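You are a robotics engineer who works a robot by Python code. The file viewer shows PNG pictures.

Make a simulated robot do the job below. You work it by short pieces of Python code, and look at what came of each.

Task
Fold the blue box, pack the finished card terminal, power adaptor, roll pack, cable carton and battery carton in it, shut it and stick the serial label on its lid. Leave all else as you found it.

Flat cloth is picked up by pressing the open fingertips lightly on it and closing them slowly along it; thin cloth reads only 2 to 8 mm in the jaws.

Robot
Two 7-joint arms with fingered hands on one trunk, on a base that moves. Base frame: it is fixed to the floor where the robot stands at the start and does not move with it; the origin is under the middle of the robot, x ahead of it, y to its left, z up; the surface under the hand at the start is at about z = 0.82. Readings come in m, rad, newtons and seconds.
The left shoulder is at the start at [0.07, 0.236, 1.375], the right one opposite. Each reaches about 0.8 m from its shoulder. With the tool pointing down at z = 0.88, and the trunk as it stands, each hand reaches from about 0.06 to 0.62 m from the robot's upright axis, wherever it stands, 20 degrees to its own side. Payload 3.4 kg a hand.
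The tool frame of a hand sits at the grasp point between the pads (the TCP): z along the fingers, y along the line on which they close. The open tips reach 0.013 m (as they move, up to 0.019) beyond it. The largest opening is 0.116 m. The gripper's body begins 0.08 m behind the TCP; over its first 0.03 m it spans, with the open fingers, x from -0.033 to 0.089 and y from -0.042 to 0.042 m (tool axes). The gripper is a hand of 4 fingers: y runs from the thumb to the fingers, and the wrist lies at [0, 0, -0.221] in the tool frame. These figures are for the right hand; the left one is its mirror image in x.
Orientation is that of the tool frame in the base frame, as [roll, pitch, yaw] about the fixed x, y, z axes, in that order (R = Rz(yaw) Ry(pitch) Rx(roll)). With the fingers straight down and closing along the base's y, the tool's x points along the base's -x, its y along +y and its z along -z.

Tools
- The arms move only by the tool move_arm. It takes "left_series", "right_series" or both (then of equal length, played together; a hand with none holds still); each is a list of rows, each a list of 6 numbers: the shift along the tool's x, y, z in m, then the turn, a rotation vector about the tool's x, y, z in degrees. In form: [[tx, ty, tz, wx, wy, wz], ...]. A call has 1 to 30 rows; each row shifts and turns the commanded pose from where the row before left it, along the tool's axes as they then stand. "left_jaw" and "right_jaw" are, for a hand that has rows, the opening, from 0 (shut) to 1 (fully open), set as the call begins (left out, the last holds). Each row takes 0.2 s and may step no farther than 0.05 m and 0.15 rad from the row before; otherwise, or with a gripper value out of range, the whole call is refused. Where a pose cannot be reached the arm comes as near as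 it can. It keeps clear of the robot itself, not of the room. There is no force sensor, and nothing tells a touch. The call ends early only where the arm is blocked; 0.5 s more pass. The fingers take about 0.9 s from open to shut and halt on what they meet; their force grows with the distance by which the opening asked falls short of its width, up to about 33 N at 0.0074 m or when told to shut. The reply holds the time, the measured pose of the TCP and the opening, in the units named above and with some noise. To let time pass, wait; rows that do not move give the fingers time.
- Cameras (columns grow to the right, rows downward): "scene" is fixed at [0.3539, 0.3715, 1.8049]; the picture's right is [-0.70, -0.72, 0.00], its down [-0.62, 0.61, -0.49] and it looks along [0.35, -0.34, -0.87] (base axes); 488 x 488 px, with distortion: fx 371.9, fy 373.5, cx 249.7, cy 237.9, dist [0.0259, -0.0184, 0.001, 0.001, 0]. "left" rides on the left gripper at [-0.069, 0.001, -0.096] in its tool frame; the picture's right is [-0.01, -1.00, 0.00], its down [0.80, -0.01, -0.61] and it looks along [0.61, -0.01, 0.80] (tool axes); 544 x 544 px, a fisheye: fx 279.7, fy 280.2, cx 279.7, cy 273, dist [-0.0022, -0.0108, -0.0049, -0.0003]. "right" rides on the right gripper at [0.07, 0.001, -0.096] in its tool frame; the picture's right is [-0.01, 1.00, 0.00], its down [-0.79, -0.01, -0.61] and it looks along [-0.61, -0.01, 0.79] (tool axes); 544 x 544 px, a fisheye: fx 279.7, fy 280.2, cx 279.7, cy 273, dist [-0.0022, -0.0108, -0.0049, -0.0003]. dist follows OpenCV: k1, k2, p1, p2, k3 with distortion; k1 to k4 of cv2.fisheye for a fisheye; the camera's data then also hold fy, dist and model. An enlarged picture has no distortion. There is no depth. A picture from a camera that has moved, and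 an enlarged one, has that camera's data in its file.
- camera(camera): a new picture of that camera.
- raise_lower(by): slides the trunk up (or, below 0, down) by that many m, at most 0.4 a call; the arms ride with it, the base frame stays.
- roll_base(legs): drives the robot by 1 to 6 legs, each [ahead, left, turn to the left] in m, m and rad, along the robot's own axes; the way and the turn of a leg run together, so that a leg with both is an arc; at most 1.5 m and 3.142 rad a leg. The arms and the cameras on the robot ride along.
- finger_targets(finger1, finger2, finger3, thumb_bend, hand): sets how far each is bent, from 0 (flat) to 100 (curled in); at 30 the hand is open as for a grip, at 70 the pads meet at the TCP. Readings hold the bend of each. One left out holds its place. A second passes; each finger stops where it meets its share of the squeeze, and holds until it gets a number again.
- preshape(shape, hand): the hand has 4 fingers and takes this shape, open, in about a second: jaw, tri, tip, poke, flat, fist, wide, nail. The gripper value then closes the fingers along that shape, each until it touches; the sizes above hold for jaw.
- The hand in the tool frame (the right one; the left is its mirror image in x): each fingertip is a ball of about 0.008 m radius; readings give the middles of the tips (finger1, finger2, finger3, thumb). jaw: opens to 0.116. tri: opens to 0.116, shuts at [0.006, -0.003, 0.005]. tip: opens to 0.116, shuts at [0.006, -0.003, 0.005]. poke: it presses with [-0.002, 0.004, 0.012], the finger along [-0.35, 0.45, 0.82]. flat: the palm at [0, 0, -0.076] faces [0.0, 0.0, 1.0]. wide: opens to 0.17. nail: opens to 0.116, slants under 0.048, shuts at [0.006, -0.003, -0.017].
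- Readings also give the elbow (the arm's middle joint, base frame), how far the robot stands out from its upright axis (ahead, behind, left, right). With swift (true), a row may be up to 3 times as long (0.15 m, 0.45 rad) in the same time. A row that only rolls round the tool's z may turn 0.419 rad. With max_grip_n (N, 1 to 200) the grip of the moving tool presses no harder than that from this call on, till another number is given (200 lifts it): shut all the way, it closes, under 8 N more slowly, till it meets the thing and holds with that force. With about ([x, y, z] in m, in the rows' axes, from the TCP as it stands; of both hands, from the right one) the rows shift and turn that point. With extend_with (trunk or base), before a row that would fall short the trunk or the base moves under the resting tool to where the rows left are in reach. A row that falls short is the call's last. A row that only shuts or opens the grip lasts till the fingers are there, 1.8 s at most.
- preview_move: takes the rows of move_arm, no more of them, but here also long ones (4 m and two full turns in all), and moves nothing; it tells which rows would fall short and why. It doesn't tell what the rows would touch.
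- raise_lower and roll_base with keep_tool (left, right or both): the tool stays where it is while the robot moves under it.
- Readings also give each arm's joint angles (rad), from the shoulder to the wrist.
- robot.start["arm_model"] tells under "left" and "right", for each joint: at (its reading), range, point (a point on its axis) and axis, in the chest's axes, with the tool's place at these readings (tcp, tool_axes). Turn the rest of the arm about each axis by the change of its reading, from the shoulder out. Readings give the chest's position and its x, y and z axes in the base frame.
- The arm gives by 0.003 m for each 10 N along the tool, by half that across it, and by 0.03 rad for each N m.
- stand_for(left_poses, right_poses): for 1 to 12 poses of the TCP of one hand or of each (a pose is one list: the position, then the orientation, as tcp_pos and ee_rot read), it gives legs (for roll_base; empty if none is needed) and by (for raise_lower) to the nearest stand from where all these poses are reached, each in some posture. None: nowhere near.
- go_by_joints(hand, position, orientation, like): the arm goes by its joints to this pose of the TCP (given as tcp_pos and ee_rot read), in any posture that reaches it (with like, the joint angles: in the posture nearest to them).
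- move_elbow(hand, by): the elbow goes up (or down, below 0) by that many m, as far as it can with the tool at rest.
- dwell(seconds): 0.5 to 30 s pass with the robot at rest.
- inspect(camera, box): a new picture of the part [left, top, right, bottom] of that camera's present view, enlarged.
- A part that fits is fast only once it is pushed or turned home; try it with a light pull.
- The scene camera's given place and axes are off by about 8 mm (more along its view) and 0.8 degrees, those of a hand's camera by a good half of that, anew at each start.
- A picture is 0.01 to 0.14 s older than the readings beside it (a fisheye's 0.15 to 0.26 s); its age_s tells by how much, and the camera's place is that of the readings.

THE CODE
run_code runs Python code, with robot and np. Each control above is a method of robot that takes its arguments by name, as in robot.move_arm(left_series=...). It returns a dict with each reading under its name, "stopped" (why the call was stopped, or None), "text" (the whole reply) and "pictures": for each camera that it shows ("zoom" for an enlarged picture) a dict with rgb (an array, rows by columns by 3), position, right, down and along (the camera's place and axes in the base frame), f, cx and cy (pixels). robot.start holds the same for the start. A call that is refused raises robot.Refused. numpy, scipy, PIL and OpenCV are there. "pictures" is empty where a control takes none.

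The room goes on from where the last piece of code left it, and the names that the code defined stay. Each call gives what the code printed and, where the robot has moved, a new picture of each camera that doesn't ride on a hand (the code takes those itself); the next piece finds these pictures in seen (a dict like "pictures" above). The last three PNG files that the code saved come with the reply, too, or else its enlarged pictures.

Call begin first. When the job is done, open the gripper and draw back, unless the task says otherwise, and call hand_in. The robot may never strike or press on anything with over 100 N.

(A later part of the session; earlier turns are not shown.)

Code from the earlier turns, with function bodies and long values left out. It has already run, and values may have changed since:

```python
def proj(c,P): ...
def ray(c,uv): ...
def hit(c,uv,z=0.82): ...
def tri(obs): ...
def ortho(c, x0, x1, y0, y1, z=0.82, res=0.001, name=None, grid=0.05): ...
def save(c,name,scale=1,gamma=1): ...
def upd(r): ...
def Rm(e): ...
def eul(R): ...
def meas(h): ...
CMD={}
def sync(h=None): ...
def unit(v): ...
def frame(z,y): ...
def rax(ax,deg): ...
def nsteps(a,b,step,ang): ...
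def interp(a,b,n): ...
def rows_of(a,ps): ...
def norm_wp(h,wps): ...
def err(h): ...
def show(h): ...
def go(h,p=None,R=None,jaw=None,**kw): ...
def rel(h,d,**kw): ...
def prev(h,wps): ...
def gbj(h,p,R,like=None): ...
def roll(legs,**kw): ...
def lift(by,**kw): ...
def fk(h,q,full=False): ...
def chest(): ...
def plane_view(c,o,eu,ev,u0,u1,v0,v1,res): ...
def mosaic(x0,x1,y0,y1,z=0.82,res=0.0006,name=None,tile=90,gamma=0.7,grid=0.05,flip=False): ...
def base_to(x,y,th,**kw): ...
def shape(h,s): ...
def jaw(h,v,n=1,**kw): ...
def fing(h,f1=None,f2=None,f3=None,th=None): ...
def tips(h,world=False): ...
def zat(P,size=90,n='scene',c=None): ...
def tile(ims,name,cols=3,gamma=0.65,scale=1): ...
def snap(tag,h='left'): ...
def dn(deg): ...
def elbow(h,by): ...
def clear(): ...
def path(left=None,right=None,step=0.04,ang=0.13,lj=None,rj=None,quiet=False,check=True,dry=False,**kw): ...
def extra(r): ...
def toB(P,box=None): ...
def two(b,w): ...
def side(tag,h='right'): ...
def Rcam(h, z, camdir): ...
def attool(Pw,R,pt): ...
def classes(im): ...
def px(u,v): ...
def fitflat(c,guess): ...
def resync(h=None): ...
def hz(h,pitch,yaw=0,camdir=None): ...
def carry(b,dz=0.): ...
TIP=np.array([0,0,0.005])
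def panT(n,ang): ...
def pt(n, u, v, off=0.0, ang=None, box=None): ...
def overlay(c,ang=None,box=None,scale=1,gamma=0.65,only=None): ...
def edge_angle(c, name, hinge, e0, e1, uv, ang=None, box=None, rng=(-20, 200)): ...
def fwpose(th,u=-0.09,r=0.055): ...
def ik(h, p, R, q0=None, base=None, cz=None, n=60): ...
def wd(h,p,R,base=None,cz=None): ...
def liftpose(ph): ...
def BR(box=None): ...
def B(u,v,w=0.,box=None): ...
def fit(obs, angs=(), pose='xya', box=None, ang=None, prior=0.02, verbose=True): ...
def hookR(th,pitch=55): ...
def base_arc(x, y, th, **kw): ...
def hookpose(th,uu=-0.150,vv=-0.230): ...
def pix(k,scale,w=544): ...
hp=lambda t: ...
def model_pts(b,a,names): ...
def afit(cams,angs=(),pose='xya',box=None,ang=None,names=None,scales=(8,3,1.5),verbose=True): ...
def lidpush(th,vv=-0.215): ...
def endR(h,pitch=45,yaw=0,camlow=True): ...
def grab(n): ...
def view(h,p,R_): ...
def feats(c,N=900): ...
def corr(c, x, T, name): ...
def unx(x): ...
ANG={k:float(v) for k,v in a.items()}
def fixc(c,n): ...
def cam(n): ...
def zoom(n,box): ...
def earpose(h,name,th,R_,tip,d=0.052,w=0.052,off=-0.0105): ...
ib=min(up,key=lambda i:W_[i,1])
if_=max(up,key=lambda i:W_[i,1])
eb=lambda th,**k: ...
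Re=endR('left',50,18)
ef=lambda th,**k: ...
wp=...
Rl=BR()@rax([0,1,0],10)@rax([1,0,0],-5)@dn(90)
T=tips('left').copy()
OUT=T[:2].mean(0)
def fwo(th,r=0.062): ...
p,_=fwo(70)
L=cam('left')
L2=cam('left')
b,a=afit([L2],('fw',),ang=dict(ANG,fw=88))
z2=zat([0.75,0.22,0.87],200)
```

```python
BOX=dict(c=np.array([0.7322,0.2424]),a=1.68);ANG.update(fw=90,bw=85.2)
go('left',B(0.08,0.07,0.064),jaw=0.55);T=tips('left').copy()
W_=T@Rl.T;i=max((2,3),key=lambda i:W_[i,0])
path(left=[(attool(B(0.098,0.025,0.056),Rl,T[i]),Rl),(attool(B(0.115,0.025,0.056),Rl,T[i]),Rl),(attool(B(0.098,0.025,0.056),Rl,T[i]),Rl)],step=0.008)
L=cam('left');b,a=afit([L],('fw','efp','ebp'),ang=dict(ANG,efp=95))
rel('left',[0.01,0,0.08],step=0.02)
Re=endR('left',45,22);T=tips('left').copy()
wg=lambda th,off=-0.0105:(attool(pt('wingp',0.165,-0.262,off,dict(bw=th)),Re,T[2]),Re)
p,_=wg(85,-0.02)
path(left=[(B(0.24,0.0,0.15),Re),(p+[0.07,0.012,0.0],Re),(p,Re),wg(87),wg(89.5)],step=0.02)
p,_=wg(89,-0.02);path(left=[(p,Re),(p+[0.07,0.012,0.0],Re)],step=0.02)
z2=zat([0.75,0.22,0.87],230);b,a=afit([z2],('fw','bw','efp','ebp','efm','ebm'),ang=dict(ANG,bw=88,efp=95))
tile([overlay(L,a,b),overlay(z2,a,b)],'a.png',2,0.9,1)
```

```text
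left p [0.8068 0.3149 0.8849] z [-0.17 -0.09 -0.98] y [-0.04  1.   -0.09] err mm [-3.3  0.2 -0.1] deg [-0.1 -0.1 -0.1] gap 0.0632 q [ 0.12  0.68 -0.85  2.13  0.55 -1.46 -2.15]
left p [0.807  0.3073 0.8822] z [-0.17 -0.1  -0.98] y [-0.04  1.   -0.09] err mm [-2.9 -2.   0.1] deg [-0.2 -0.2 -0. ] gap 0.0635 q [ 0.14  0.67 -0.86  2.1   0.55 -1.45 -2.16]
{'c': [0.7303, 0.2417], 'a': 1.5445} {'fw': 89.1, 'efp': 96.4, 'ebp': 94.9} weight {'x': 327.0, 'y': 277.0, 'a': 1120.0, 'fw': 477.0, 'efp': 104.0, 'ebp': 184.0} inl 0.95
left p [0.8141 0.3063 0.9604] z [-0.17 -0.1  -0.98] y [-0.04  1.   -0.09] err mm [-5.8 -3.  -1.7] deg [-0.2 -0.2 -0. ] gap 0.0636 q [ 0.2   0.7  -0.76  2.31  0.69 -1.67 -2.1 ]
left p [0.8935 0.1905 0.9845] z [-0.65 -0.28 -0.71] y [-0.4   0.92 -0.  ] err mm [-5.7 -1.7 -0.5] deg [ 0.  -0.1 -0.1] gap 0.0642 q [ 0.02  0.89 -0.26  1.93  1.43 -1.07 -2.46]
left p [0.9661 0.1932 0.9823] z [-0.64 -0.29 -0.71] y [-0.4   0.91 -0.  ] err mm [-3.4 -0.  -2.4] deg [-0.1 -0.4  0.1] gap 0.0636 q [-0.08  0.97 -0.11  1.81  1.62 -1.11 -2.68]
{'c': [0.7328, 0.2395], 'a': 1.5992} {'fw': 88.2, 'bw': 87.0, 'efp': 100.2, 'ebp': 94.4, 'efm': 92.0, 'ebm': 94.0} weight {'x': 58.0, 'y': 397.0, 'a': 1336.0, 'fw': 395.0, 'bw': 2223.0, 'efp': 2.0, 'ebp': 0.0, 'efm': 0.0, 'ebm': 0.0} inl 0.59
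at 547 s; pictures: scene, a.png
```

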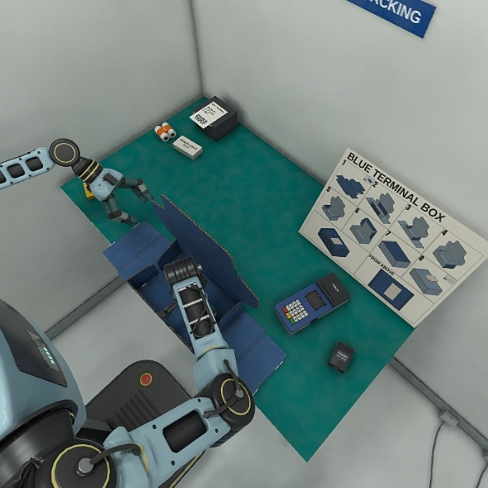

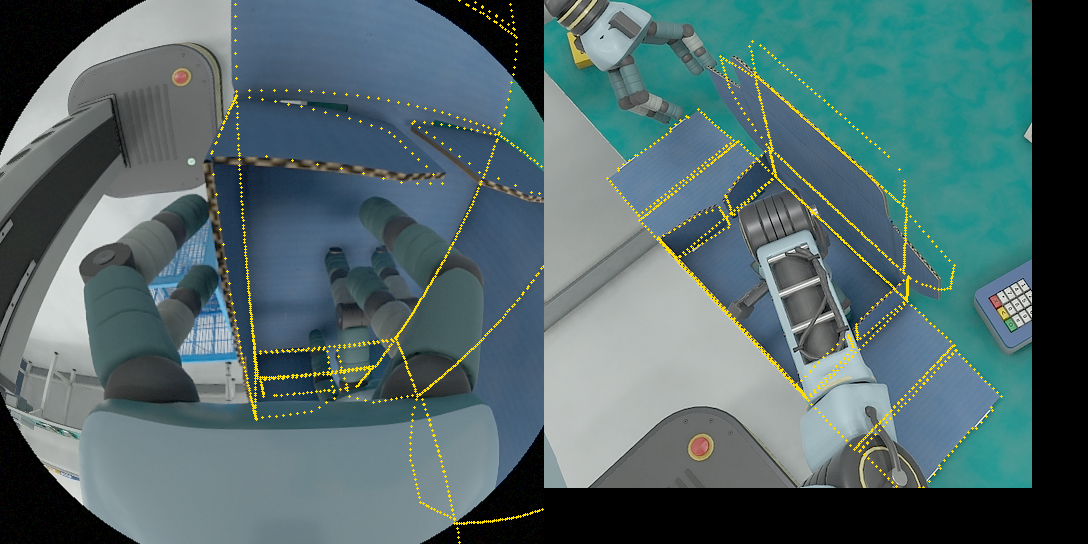

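```python
b,a=afit([z2],('fw','bw','lid'),ang=dict(ANG,bw=92,efp=96))
ANG.update(fw=89.5,efp=96.5,bw=a['bw'])
resync('left')
Rp=Rcam('left',[-0.3,-0.6,-0.74],[0.7,0.7,0])
path(left=[(B(0.25,0.02,0.16),Rp)],lj=0);T=tips('left').copy();W_=T@Rp.T;i=int(np.argmin(W_[:,1]))
lp=lambda th:(attool(pt('lid',0.105,-0.24,0.009,dict(bw=th)),Rp,T[i]),Rp)
path(left=[lp(108),lp(96)],step=0.02);path(left=[lp(88.3)],step=0.005);path(left=[lp(108),(B(0.25,0.05,0.16),Rp)],step=0.02)
z2=zat([0.75,0.22,0.87],230);b,a=afit([z2],('fw','bw','lid'),ang=dict(ANG,bw=89))
save(overlay(z2,a,b),'a.png',1.3)
```

```text
{'c': [0.7326, 0.2395], 'a': 1.6168} {'fw': 88.2, 'bw': 94.8, 'lid': -3.8} weight {'x': 58.0, 'y': 504.0, 'a': 2130.0, 'fw': 400.0, 'bw': 5628.0, 'lid': 2984.0} inl 0.74
left p [0.9798 0.2672 0.9842] z [-0.3  -0.6  -0.74] y [-0.68  0.68 -0.27] err mm [-1.7 -2.5  3.2] deg [0.1 0.2 0.1] gap 0.0204 q [-0.87  0.83  0.34  2.38  0.89 -0.77 -2.14]
left p [0.8358 0.2044 0.9642] z [-0.3  -0.6  -0.74] y [-0.68  0.68 -0.27] err mm [-2.3 -4.6  5.7] deg [ 0.4  0.1 -0. ] gap 0.0002 q [-0.24  0.49 -0.34  2.25  0.32 -1.09 -1.91]
left p [0.8391 0.1837 0.9635] z [-0.3  -0.6  -0.74] y [-0.68  0.68 -0.27] err mm [ 0.4 -4.8  2.9] deg [ 0.4  0.1 -0. ] gap 0.0002 q [-0.17  0.48 -0.34  2.19  0.35 -1.1  -1.92]
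left p [0.9808 0.2979 0.9856] z [-0.3  -0.6  -0.74] y [-0.68  0.68 -0.27] err mm [ 0.2 -1.8  4.6] deg [ 0.2  0.3 -0. ] gap 0.0002 q [-1.05  0.79  0.44  2.45  0.91 -0.71 -2.19]
{'c': [0.7327, 0.2397], 'a': 1.637} {'fw': 88.3, 'bw': 98.6, 'lid': -17.8} weight {'x': 50.0, 'y': 420.0, 'a': 1531.0, 'fw': 412.0, 'bw': 2178.0, 'lid': 910.0} inl 0.62
at 556 s; pictures: scene, a.png
```

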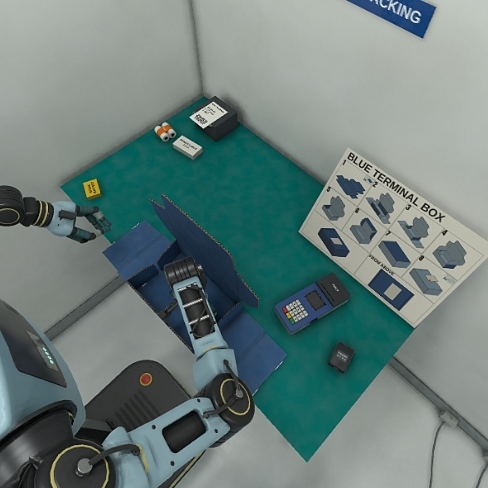

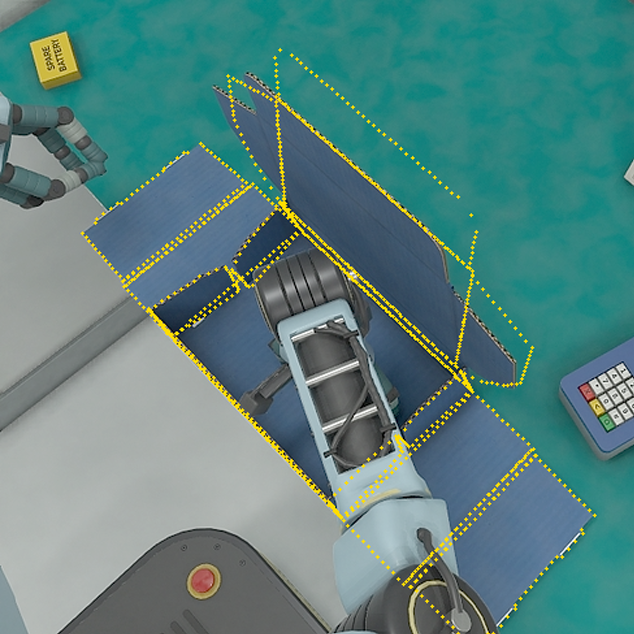

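```python
b,a=afit([z2],('fw','bw'),ang=dict(ANG,bw=92,lid=0));BOX=b;ANG.update(bw=a['bw'],lid=0)
T=tips('left').copy();W_=T@Rp.T;i=int(np.argmin(W_[:,1]))
path(left=[lp(108),lp(99)],step=0.02);resync('left');path(left=[lp(88.3)],step=0.005);print(toB(tips('left',True)[i]))
path(left=[lp(108),(B(0.25,0.02,0.16),Rp)],step=0.02)
z2=zat([0.75,0.22,0.87],230);b,a=afit([z2],('fw','bw'),ang=dict(ANG,bw=89),scales=(15,8,3,1.5))
save(overlay(z2,a,b),'a.png',1.3)
```

```text
{'c': [0.7327, 0.2401], 'a': 1.6761} {'fw': 88.6, 'bw': 91.8} weight {'x': 56.0, 'y': 453.0, 'a': 1615.0, 'fw': 415.0, 'bw': 4933.0} inl 0.67
left p [0.8485 0.2022 0.9621] z [-0.3  -0.6  -0.74] y [-0.68  0.68 -0.27] err mm [-0.6 -1.8  3. ] deg [0.2 0.2 0.1] gap 0.0002 q [-0.25  0.5  -0.3   2.24  0.36 -1.08 -1.94]
left p [0.849  0.1741 0.9637] z [-0.3  -0.6  -0.74] y [-0.68  0.68 -0.28] err mm [-0.9 -1.5  0.9] deg [-0.1 -0.1  0.1] gap 0.0002 q [-0.15  0.49 -0.32  2.16  0.39 -1.09 -1.96]
[ 0.104  -0.0831  0.1531]
left p [0.9827 0.2669 0.9831] z [-0.3  -0.6  -0.74] y [-0.68  0.68 -0.28] err mm [ 0.7 -0.5  2.1] deg [-0.2  0.1 -0.1] gap 0.0002 q [-0.88  0.84  0.35  2.38  0.9  -0.76 -2.15]
{'c': [0.7327, 0.2401], 'a': 1.6896} {'fw': 88.6, 'bw': 88.0} weight {'x': 52.0, 'y': 379.0, 'a': 1580.0, 'fw': 405.0, 'bw': 2721.0} inl 0.62
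at 564 s; pictures: scene, a.png
```

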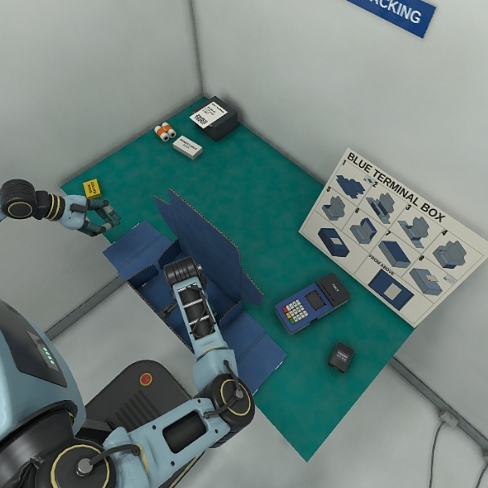

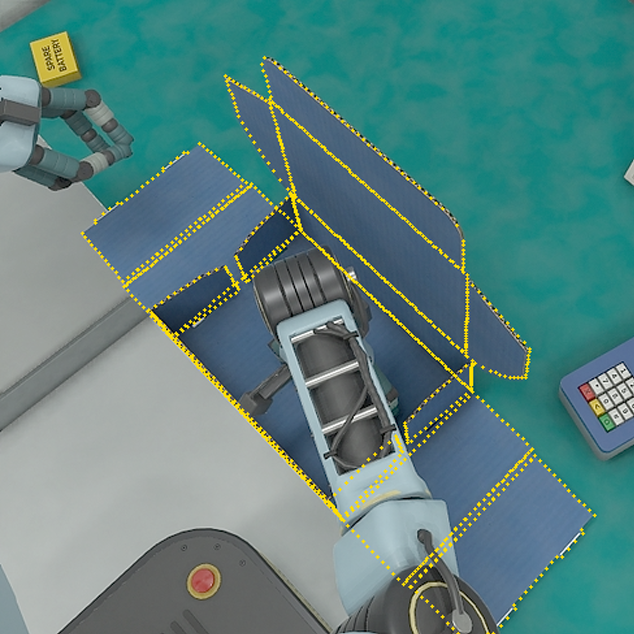

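```python
BOX=b;ANG.update(fw=88.6,bw=88.0)
roll([[-0.05,0,0]],keep_tool='right');show('right');show('left')
def sidepin(h,k,th,pitch=4,uu=0.258,vv=0.067,back=0.):
    s=1 if k=='p' else -1
    R_=BR()@rax([0,-s,0],th)@hz(h,pitch,0,[s,0,0])
    return attool(pt('in'+k,s*uu,vv+back,-0.0012,{'side'+k:th}),R_,TIP),R_
p,R_=sidepin('left','p',0,back=0.045)
wp=[([1.02,0.38,0.95],Rcam('left',[-0.1,-0.8,-0.6],[1,0.3,0])),(p+[0,0,0.03],R_),(p,R_)]
path(left=wp+[sidepin('left','p',t) for t in range(0,91,10)],dry=True)
path(left=wp,lj=0.22);resync('left');print(clear())
go('left',p,R_)
L=cam('left');save(overlay(L,scale=1.3),'a.png')
```

```text
base [0.6866, 0.6781, -1.541] stopped None out [0.484, 0.263, 0.522, 0.317]
right p [0.6991 0.2413 0.8348] z [-0.  0. -1.] y [ 1.    0.03 -0.  ] err mm [0. 0. 0.] deg [0. 0. 0.] gap 0.094 q [ 0.78  0.14 -1.34  1.2   0.81 -1.38 -0.53]
left p [0.9822 0.3178 0.9822] z [-0.3  -0.6  -0.74] y [-0.68  0.68 -0.28] err mm [0. 0. 0.] deg [0. 0. 0.] gap 0.0002 q [-0.88  0.83  0.35  2.38  0.9  -0.76 -2.15]
30 ['left hand would fall short: row 6, 17, 18, 19, 20, 21, 22, 23, 24, 25, 26, 27, 28, 29, 30 (row 6: joint 1, 7 at its end (1 is at the shoulder); short by 0.004 m and 0.035 rad; another posture of the arm reaches the last pose; with extend_with the robot looks for a place from which the rows are in reach)']
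Traceback (most recent call last):
  File "code72", line 11, in <module>
    path(left=wp,lj=0.22);resync('left');print(clear())
    ~~~~^^^^^^^^^^^^^^^^^
  File "code19", line 22, in path
    raise RuntimeError('PREVIEW(%d rows) %s'%(len(idx),msg))
RuntimeError: PREVIEW(12 rows) ['left hand would fall short: row 6 (row 6: joint 1, 7 at its end (1 is at the shoulder); short by 0.004 m and 0.035 rad; another posture of the arm reaches the last pose; with extend_with the robot looks for a place from which the rows are in reach)']
at 566 s; pictures: scene
```

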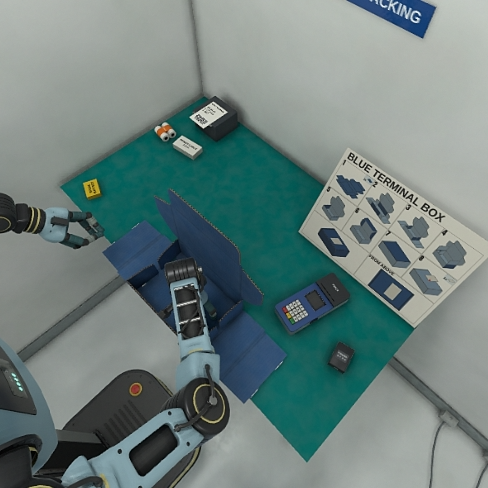

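```python
def sidepin(h,k,th,pitch=4,uu=0.258,vv=0.067,back=0.,cs=-1):
    s=1 if k=='p' else -1
    R_=BR()@rax([0,-s,0],th)@hz(h,pitch,0,[cs*s,0,0])
    return attool(pt('in'+k,s*uu,vv+back,-0.0012,{'side'+k:th}),R_,TIP),R_
p,R_=sidepin('left','p',0,back=0.045)
wp=[([1.02,0.36,0.95],Rcam('left',[-0.1,-0.8,-0.6],[0,0.3,-1])),([1.0,0.375,0.90],Rcam('left',[0,-0.9,-0.3],[-1,0,-0.3])),(p,R_)]
if path(left=wp+[sidepin('left','p',t) for t in range(0,91,10)],dry=True):
    path(left=wp,lj=0.22);resync('left');print(clear())
    go('left',p,R_)
    L=cam('left');save(overlay(L,scale=1.3),'a.png')
```

```text
in reach
left p [0.9869 0.3639 0.8194] z [ 0.03 -1.   -0.07] y [-0.   -0.07  1.  ] err mm [-0.2 -0.7 -0.7] deg [ 0.  -0.2 -0.1] gap 0.0254 q [-0.52  0.55 -0.56  1.31  0.91  1.01 -0.38]
0.233
left p [0.9876 0.3664 0.821 ] z [ 0.03 -1.   -0.07] y [-0.   -0.07  1.  ] err mm [0.5 1.8 0.9] deg [ 0.  -0.2 -0.1] gap 0.0254 q [-0.52  0.55 -0.56  1.32  0.91  1.01 -0.38]
at 572 s; pictures: scene, a.png
```

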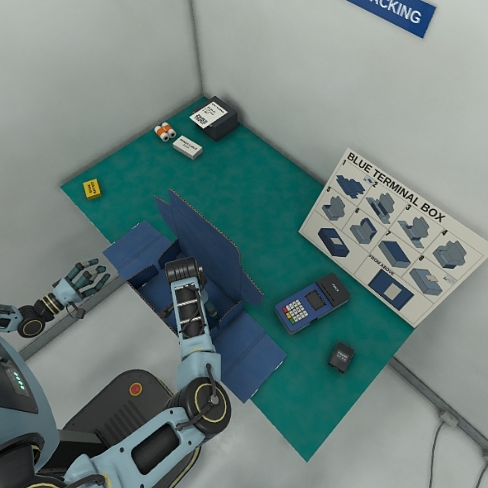

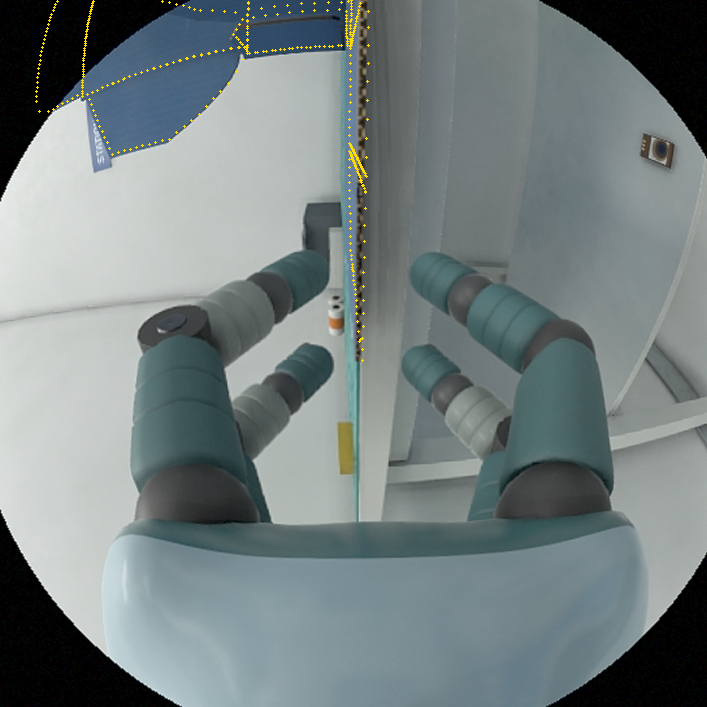

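```python
resync('left')
go('left',*sidepin('left','p',0),step=0.012)
jaw('left',0,max_grip_n=8)
path(left=[sidepin('left','p',t) for t in range(10,61,10)],step=0.012)
z1=zat([0.86,0.24,0.88],170)
path(left=[sidepin('left','p',t) for t in(70,80,89)],step=0.012)
z2=zat([0.86,0.24,0.88],170);L=cam('left')
b,a=afit([z2],('fw','bw','sidep'),ang=dict(ANG,sidep=89))
tile([overlay(z1,dict(ANG,sidep=60)),overlay(z2,a,b),overlay(L,a,b)],'a.png',3,0.9,0.95)
```

```text
left p [0.9882 0.3186 0.8207] z [ 0.03 -1.   -0.07] y [ 0.01 -0.07  1.  ] err mm [-0.2 -1.   0.6] deg [0.2 0.3 0.3] gap 0.0254 q [-0.43  0.52 -0.54  1.31  0.92  0.91 -0.38]
left p [0.9252 0.3169 0.9296] z [ 0.1  -0.99 -0.04] y [-0.86 -0.1   0.5 ] err mm [-0.2 -0.9  0.5] deg [0.1 0.2 0.4] gap 0.0 q [-0.74  0.3  -0.28  1.85  0.86  0.64 -1.75]
left p [0.8644 0.3154 0.9458] z [ 0.1  -0.99 -0.  ] y [-0.99 -0.1   0.02] err mm [-0.2 -0.6 -0.1] deg [-0.1  0.   0.2] gap 0.0 q [-0.75  0.06 -0.31  1.84  0.61  0.61 -2.25]
{'c': [0.7322, 0.2408], 'a': 1.9909} {'fw': 89.3, 'bw': 87.8, 'sidep': 90.2} weight {'x': 268.0, 'y': 398.0, 'a': 833.0, 'fw': 303.0, 'bw': 6738.0, 'sidep': 947.0} inl 0.96
at 580 s; pictures: scene, a.png
```

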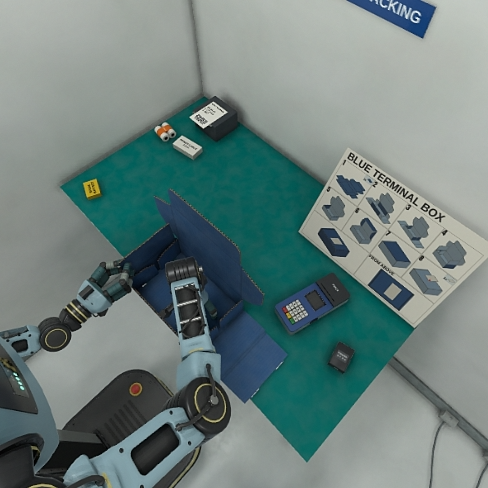

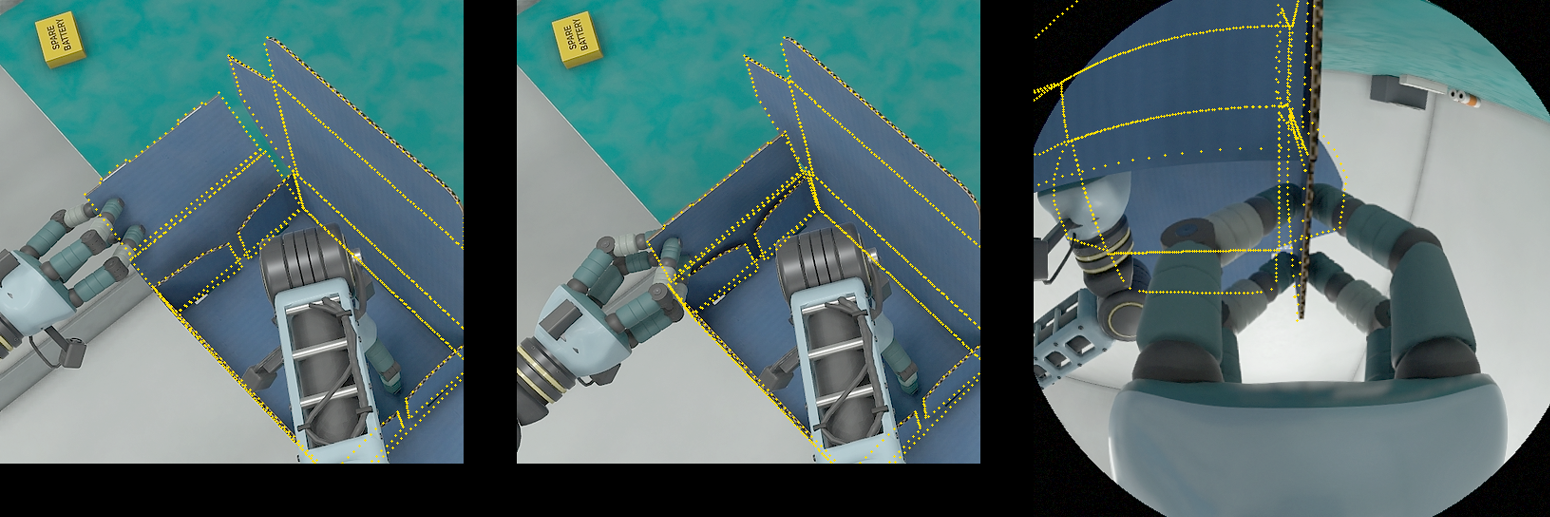

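```python
BOX=dict(c=b['c'],a=1.85);ANG.update(fw=89,bw=87.8)
path(left=[sidepin('left','p',t) for t in(75,65,55)],step=0.012)
jaw('left',0.25)
go('left',*sidepin('left','p',55,back=0.06),step=0.02)
z2=zat([0.86,0.24,0.88],170);b,a=afit([z2],('fw','bw','sidep'),ang=dict(ANG,sidep=55));ANG['sidep']=a['sidep']
def strad(h,k,ths,phi,d=0.060,wA=0.050,vv=0.005,tiltmax=62,gapA=0.):
    # two ball centres: A outside the outer wall, Bp on the inner panel; returns pose, jaw value
    s=1 if k=='p' else -1;an={'side'+k:ths,'strip'+k:phi/2,'in'+k:phi/2}
    A=pt('side'+k,s*(0.132+wA),vv,-0.0105-gapA,an);Bp=pt('in'+k,s*(0.2203+d),vv,-0.0105,an)
    e=toB(Bp)-toB(A);tilt=np.degrees(np.arctan2(e[2],-s*e[0]));D=np.linalg.norm(e)
    tilt=min(tilt,tiltmax)
    R_=BR()@rax([0,s,0],tilt)@dn(0 if h=='right' else 180)
    half=D/2
    return attool(Bp,R_,[0,half,0.0053]),R_,float(np.clip((D-0.016)/0.116,0,1)),tilt
for ph in range(0,181,20):
    p,R_,j,t=strad('left','p',90,ph);print(ph,toB(p),round(j,2),round(t,1),R_[:,2],wd('left',p,R_))
```

```text
left p [0.9353 0.3186 0.923 ] z [ 0.09 -1.   -0.04] y [-0.81 -0.1   0.58] err mm [ 1.4 -0.7 -0.2] deg [0.1 0.6 0. ] gap 0.0012 q [-0.73  0.32 -0.28  1.82  0.86  0.65 -1.63]
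left p [0.9323 0.3789 0.9229] z [ 0.09 -1.   -0.05] y [-0.81 -0.1   0.58] err mm [ 0.3 -0.4 -0.3] deg [ 0.3  0.3 -0. ] gap 0.0301 q [-0.89  0.38 -0.32  1.86  0.82  0.79 -1.59]
{'c': [0.7319, 0.2419], 'a': 2.2519} {'fw': 89.7, 'bw': 87.7, 'sidep': 56.6} weight {'x': 197.0, 'y': 491.0, 'a': 1448.0, 'fw': 397.0, 'bw': 6707.0, 'sidep': 52.0} inl 0.94
0 [0.1693 0.005  0.1063] 0.71 62 [-0.8825 -0.0285 -0.4695] 0.495
20 [0.1476 0.005  0.105 ] 0.73 62 [-0.8825 -0.0285 -0.4695] 0.489
40 [0.1267 0.005  0.0974] 0.72 62 [-0.8825 -0.0285 -0.4695] 0.488
60 [0.1158 0.005  0.0901] 0.69 51.7 [-0.7841 -0.0253 -0.6202] 0.466
80 [0.1094 0.005  0.0814] 0.64 38.6 [-0.6234 -0.0201 -0.7817] 0.444
100 [0.1063 0.005  0.0712] 0.58 25.0 [-0.4226 -0.0137 -0.9062] 0.432
120 [0.1067 0.005  0.0608] 0.49 10.6 [-0.1839 -0.0059 -0.9829] 0.433
140 [0.1105 0.005  0.0514] 0.39 -5.3 [ 0.092   0.003  -0.9958] 0.447
160 [0.1169 0.005  0.0438] 0.29 -23.9 [ 0.4049  0.0131 -0.9143] 0.481
180 [0.125  0.005  0.0385] 0.19 -47.9 [ 0.7413  0.0239 -0.6707] 0.541
at 585 s; pictures: scene, 722_zoom.png
```

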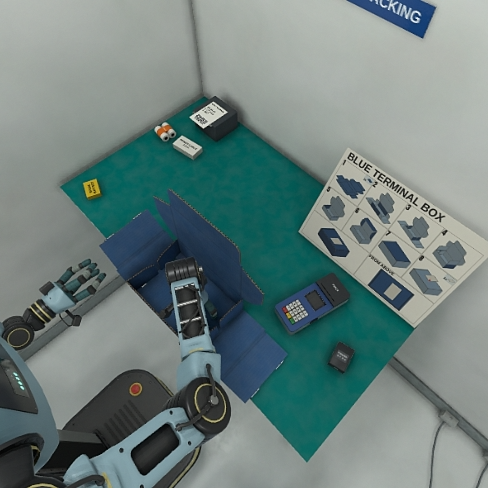

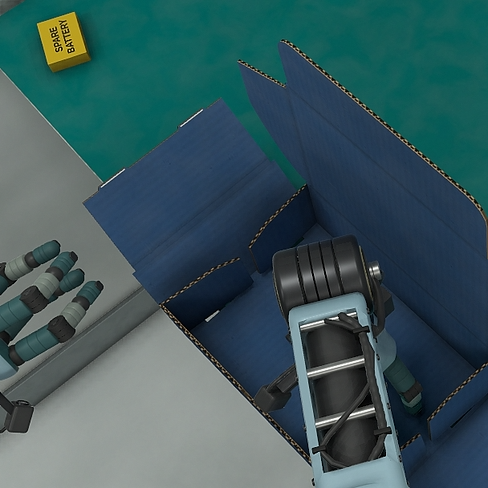

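```python
BOX=dict(c=np.array([0.732,0.2415]),a=2.1)
def roll_seq(h,k):
    o=[]
    for ph in range(0,181,10):
        d=np.interp(ph,[0,120,180],[0.060,0.060,0.052]);wA=np.interp(ph,[0,120,140,160,180],[0.05,0.05,0.044,0.034,0.030])
        o.append((ph,)+strad(h,k,90,ph,d=d,wA=wA,gapA=0.002))
    return o
SEQ=roll_seq('left','p');print([(s[0],round(s[3],2),round(s[4])) for s in SEQ])
def stradup(h,k,th):
    p,R_,j,t=strad(h,k,th,0);return p,R_
p,R_=stradup('left','p',50)
wp=[([1.03,0.37,0.93],Rcam('left',[-0.5,-0.75,-0.3],[-0.4,0.5,-0.6])),(p+[0.03,0.03,0],R_),(p,R_)]
if path(left=wp+[stradup('left','p',t) for t in(60,70,80,90)]+[s[1:3] for s in SEQ],dry=True):
    path(left=wp,lj=0.72);resync('left');print(clear())
    path(left=[stradup('left','p',t) for t in(55,65,75,85,89)],step=0.012)
    z2=zat([0.86,0.24,0.88],170);L=cam('left');b,a=afit([z2],('fw','bw','sidep'),ang=dict(ANG,sidep=89))
    tile([overlay(z2,a,b),overlay(L,a,b)],'a.png',2,0.9,1.1)
```

```text
[(0, 0.71, 62), (10, 0.72, 62), (20, 0.73, 62), (30, 0.73, 62), (40, 0.73, 62), (50, 0.72, 57), (60, 0.7, 51), (70, 0.68, 44), (80, 0.66, 38), (90, 0.63, 31), (100, 0.59, 24), (110, 0.55, 18), (120, 0.51, 10), (130, 0.45, 6), (140, 0.39, 2), (150, 0.33, 1), (160, 0.25, 1), (170, 0.18, 0), (180, 0.1, 0)]
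in reach
left p [0.9945 0.2594 0.887 ] z [-0.89 -0.04 -0.46] y [-0.46 -0.02  0.89] err mm [0.5 3.3 0.5] deg [0.1 0.4 0.2] gap 0.0823 q [ 0.49  0.86 -0.87  0.87 -0.84  1.41  1.02]
0.13
left p [0.903  0.2515 0.9277] z [-0.88 -0.03 -0.47] y [-0.47 -0.01  0.88] err mm [-0.6 -1.3  0.6] deg [-0.2  0.  -0.2] gap 0.0828 q [ 0.45  0.95 -0.89  1.34 -0.87  1.14  1.29]
{'c': [0.7321, 0.2421], 'a': 2.2052} {'fw': 89.9, 'bw': 87.6, 'sidep': 91.4} weight {'x': 259.0, 'y': 393.0, 'a': 980.0, 'fw': 353.0, 'bw': 5624.0, 'sidep': 959.0} inl 0.95
at 593 s; pictures: scene, a.png
```

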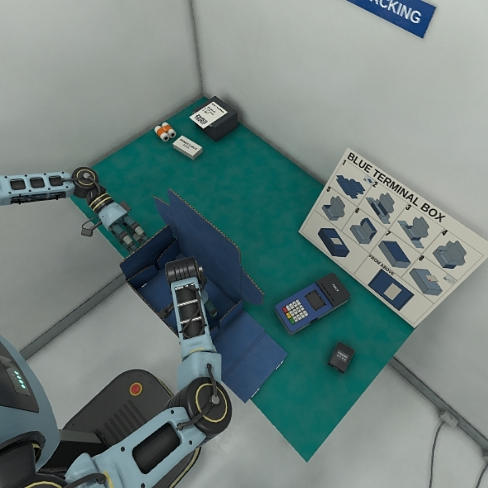

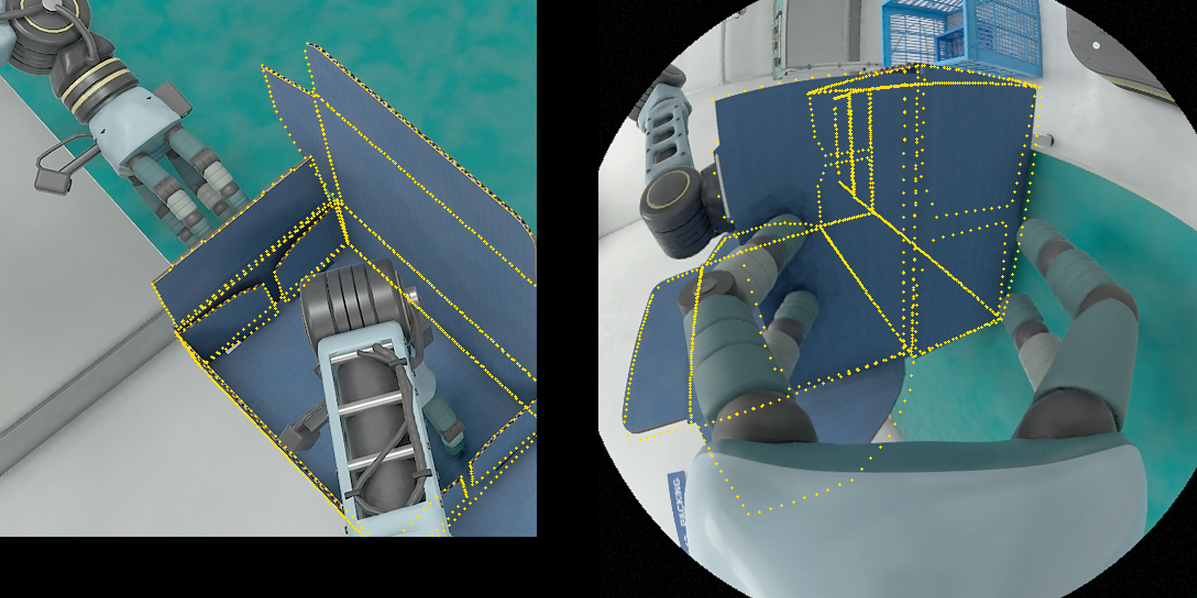

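```python
def runseq(h,seq,lo,hi,grip=15):
    for ph,p,R_,j,t in seq:
        if lo<=ph<=hi: go(h,p,R_,jaw=j,step=0.008,ang=0.08,quiet=True,max_grip_n=grip)
    show(h)
runseq('left',SEQ,0,40)
z1=zat([0.84,0.24,0.9],130)
runseq('left',SEQ,50,80)
z2=zat([0.84,0.24,0.9],130);L=cam('left')
an=dict(ANG,sidep=90,stripp=40,inp=40)
tile([overlay(z1,dict(ANG,sidep=90,stripp=20,inp=20)),overlay(z2,an),overlay(L,an),z1,z2,L],'a.png',3,0.8,0.95)
```

```text
left p [0.8578 0.2492 0.9186] z [-0.88 -0.03 -0.46] y [-0.46 -0.01  0.89] err mm [-0.9 -1.9  0.6] deg [-0.2  0.3 -0.2] gap 0.0832 q [ 0.46  0.88 -0.93  1.38 -0.92  1.04  1.35]
left p [0.8411 0.2486 0.9035] z [-0.61 -0.03 -0.79] y [-0.79 -0.03  0.62] err mm [-1.  -1.9  1.1] deg [-0.2  0.1  0.1] gap 0.0771 q [ 0.68  0.92 -1.18  1.64 -1.48  0.9   1.96]
at 601 s; pictures: scene, a.png
```

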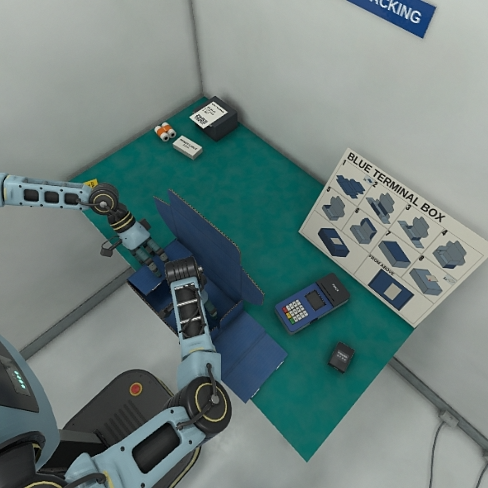

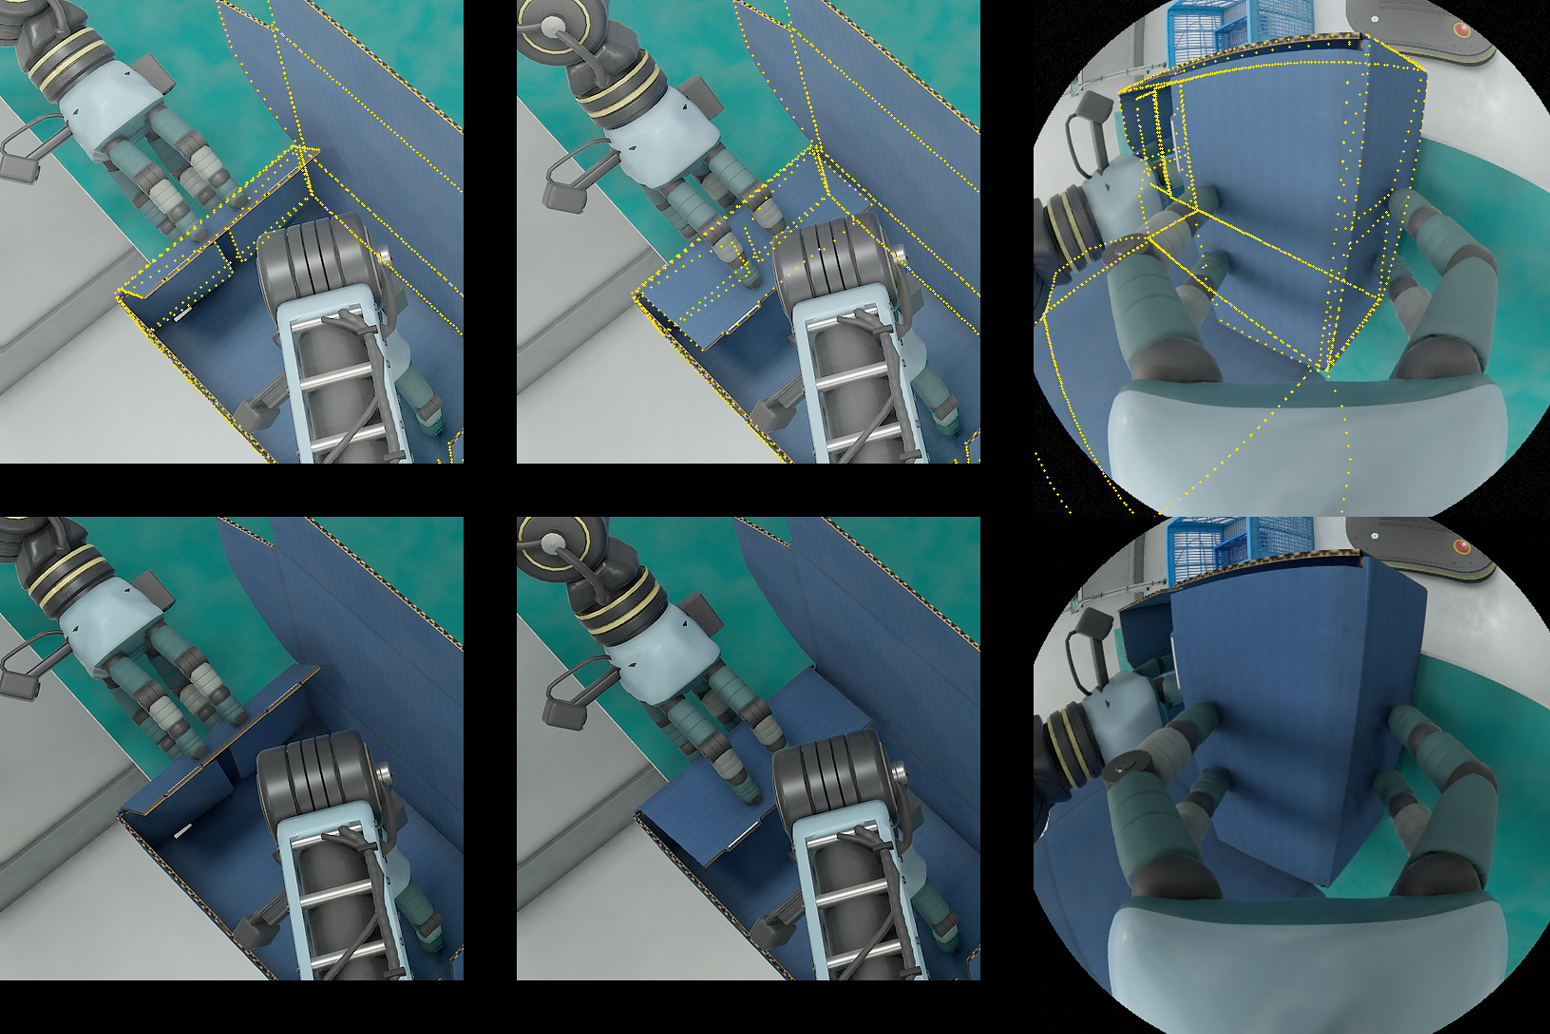

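```python
runseq('left',SEQ,90,110)
L1=cam('left')
runseq('left',SEQ,120,140)
z2=zat([0.84,0.24,0.88],110);L=cam('left')
zl=zat(B(0.125,0.08,0.07),200,'left',L)
tile([L1,L,zl,z2],'a.png',2,0.55,1.1)
```

```text
left p [0.8374 0.2493 0.8871] z [-0.3  -0.01 -0.95] y [-0.95 -0.04  0.3 ] err mm [-1.4 -1.1  0.1] deg [-0.2 -0.2  0.1] gap 0.0642 q [ 0.83  0.8  -1.34  1.7  -1.91  1.1   2.4 ]
left p [0.8421 0.2485 0.8715] z [-0.04 -0.   -1.  ] y [-1.   -0.04  0.04] err mm [-2.7 -2.1  1.1] deg [ 0.1 -0.  -0. ] gap 0.0429 q [ 0.9   0.66 -1.43  1.63 -2.11  1.3   2.58]
at 607 s; pictures: scene, a.png
```

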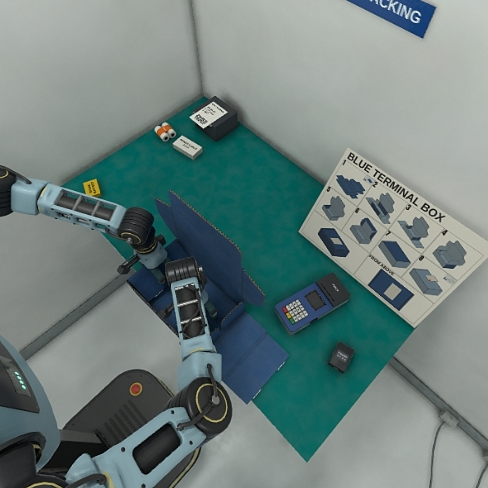

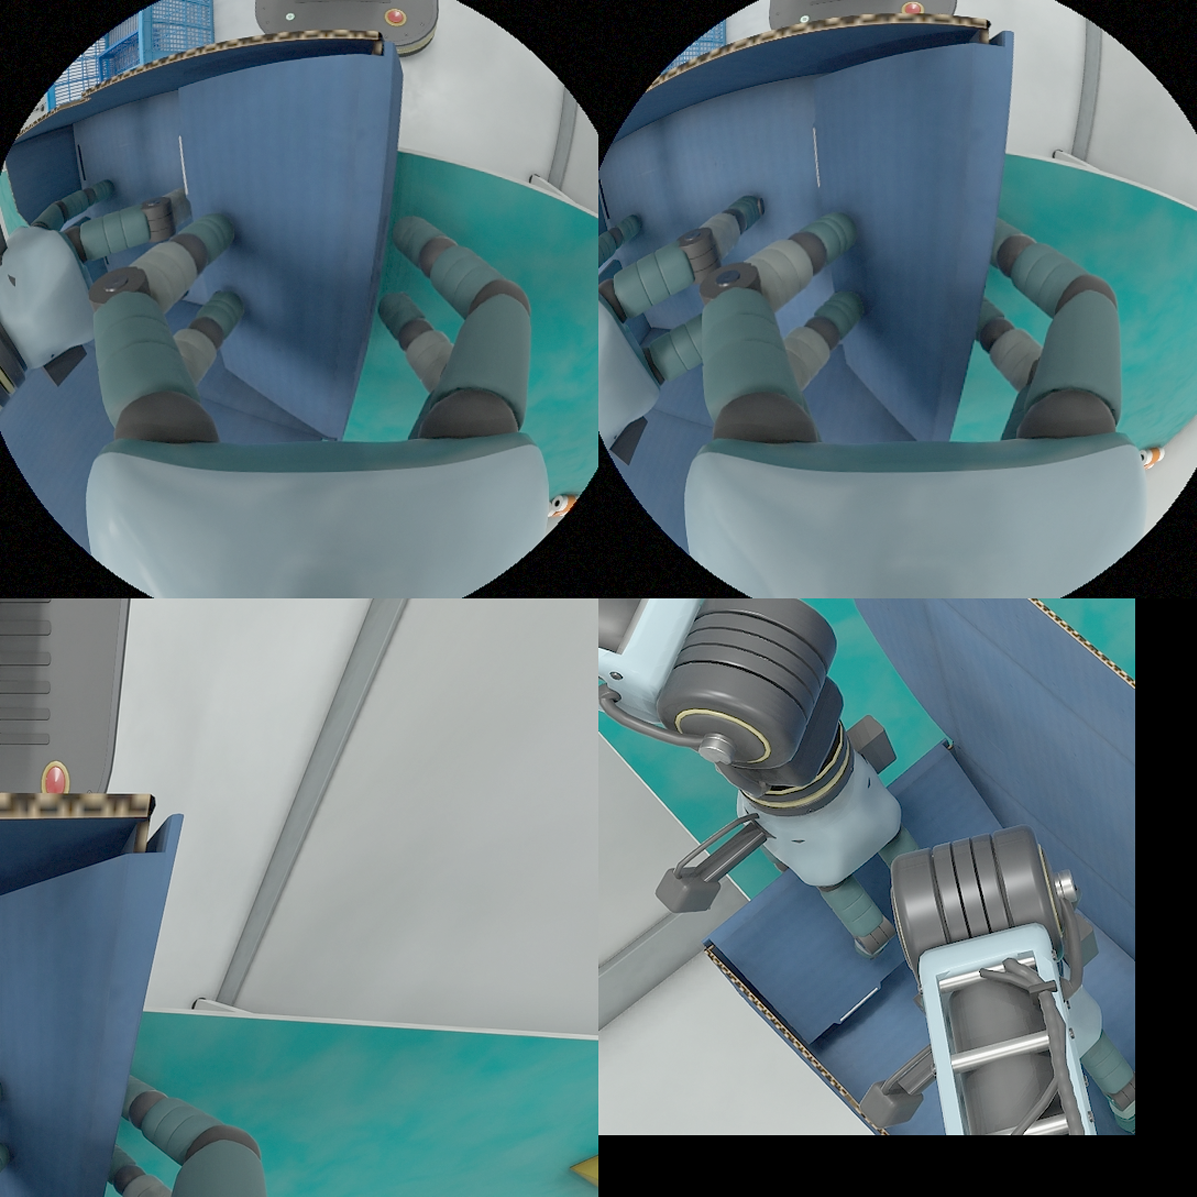

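```python
runseq('left',SEQ,150,170)
L1=cam('left')
runseq('left',SEQ,180,180)
jaw('left',0,max_grip_n=20);jaw('left',0,n=3);show('left');print(toB(tips('left',True)))
z2=zat([0.84,0.24,0.86],110);L=cam('left')
zl=zat(B(0.122,0.045,0.01),150,'left',L)
tile([L1,L,zl,z2],'a.png',2,0.55,1.1)
```

```text
left p [0.8539 0.2494 0.8575] z [ 0.  0. -1.] y [-1.   -0.04 -0.  ] err mm [-3.2 -1.7  0.4] deg [ 0.   0.3 -0. ] gap 0.0239 q [ 0.89  0.65 -1.45  1.6  -2.13  1.29  2.57]
left p [0.8574 0.2481 0.8567] z [-0.01 -0.   -1.  ] y [-1.   -0.04  0.01] err mm [-4.3 -3.2  1.4] deg [-0.1  0.3 -0. ] gap 0.0239 q [ 0.88  0.67 -1.45  1.6  -2.13  1.28  2.56]
left p [0.862  0.2484 0.856 ] z [ 0.  0. -1.] y [-1.   -0.04 -0.  ] err mm [ 0.3 -2.9  0.7] deg [ 0.  -0.2  0.1] gap 0.0179 q [ 0.88  0.67 -1.45  1.6  -2.13  1.28  2.56]
[[ 0.1191  0.0206  0.0331]
 [ 0.1201 -0.017   0.0331]
 [ 0.1399 -0.0173  0.0324]
 [ 0.1396  0.021   0.0334]]
at 613 s; pictures: scene, a.png
```

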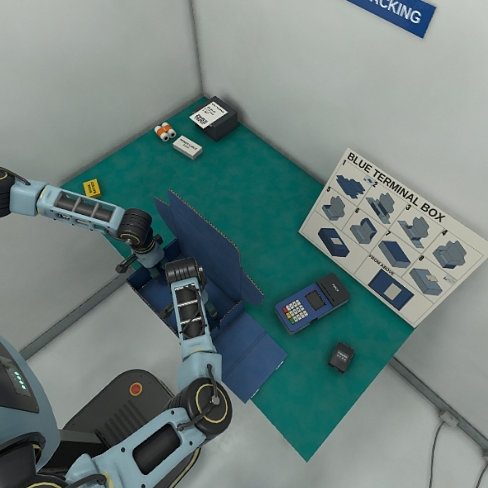

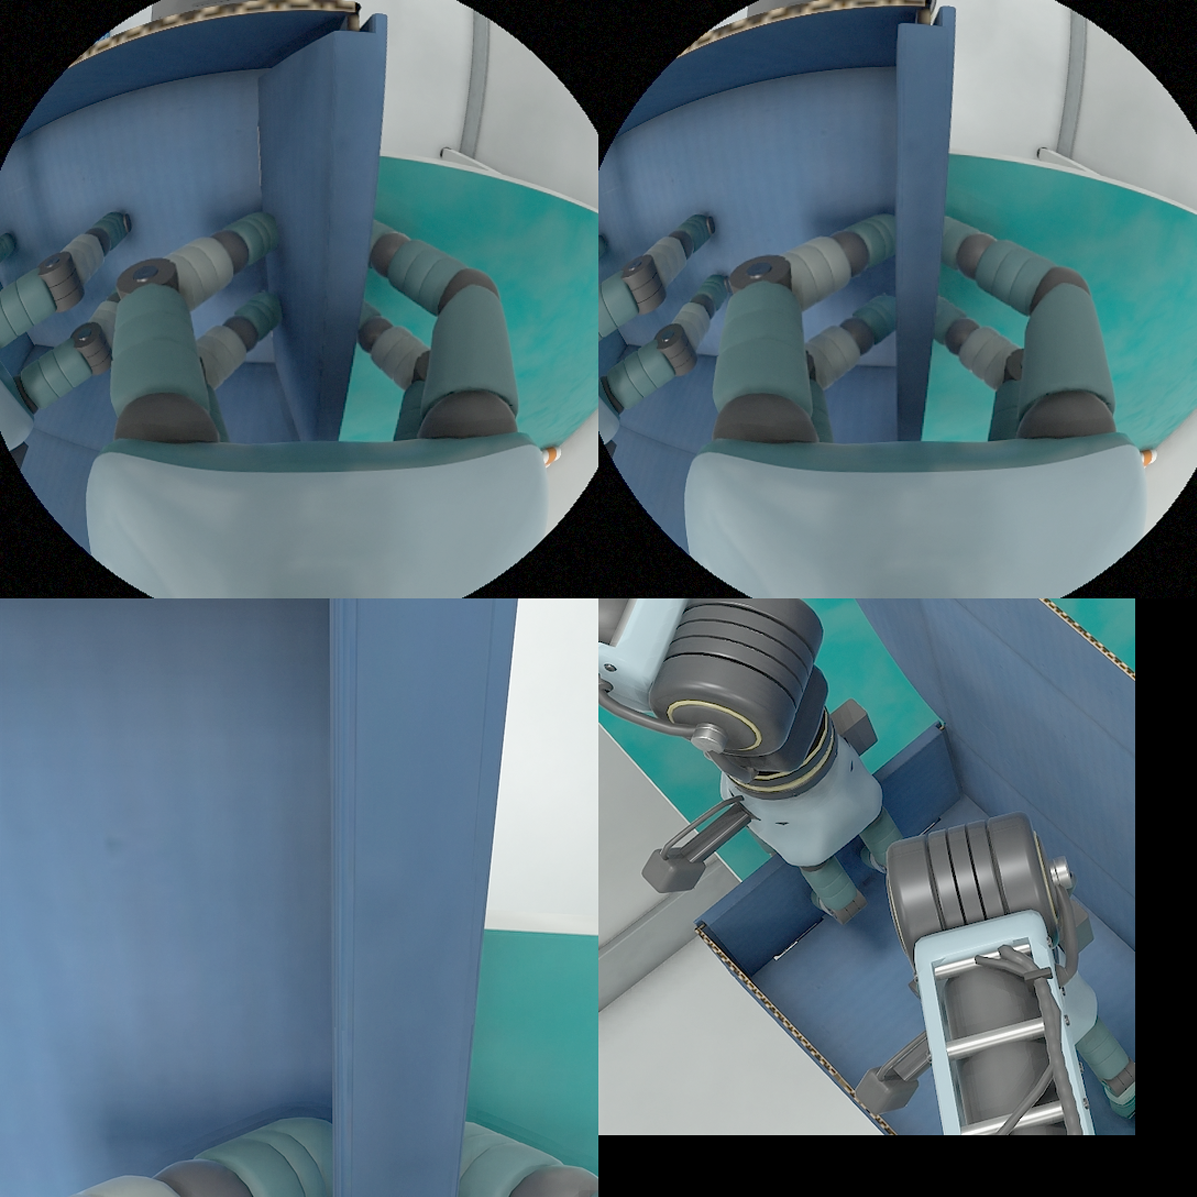

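```python
jaw('left',0.3,n=3);jaw('left',0.5,n=3)
go('left',CMD['left'][0]+[-0.03,0,0.09],step=0.02)
z2=zat([0.84,0.24,0.86],110);L=cam('left')
zl=zat(B(0.122,0.045,0.005),90,'left',L)
an=dict(ANG,sidep=90,stripp=90,inp=90)
b,a=afit([z2,L],('fw','bw'),ang=an)
tile([L,zl,z2],'a.png',3,0.55,0.95)
```

```text
left p [0.832  0.2482 0.9421] z [ 0. -0. -1.] y [-1.   -0.03 -0.  ] err mm [ 0.3 -3.1 -3.2] deg [-0.1 -0.1 -0.2] gap 0.0572 q [ 1.    0.67 -1.4   1.78 -2.04  1.48  2.66]
{'c': [0.7336, 0.2415], 'a': 2.0064} {'fw': 89.5, 'bw': 88.1} weight {'x': 148.0, 'y': 1027.0, 'a': 1609.0, 'fw': 1496.0, 'bw': 3408.0} inl 0.82
at 617 s; pictures: scene, a.png
```

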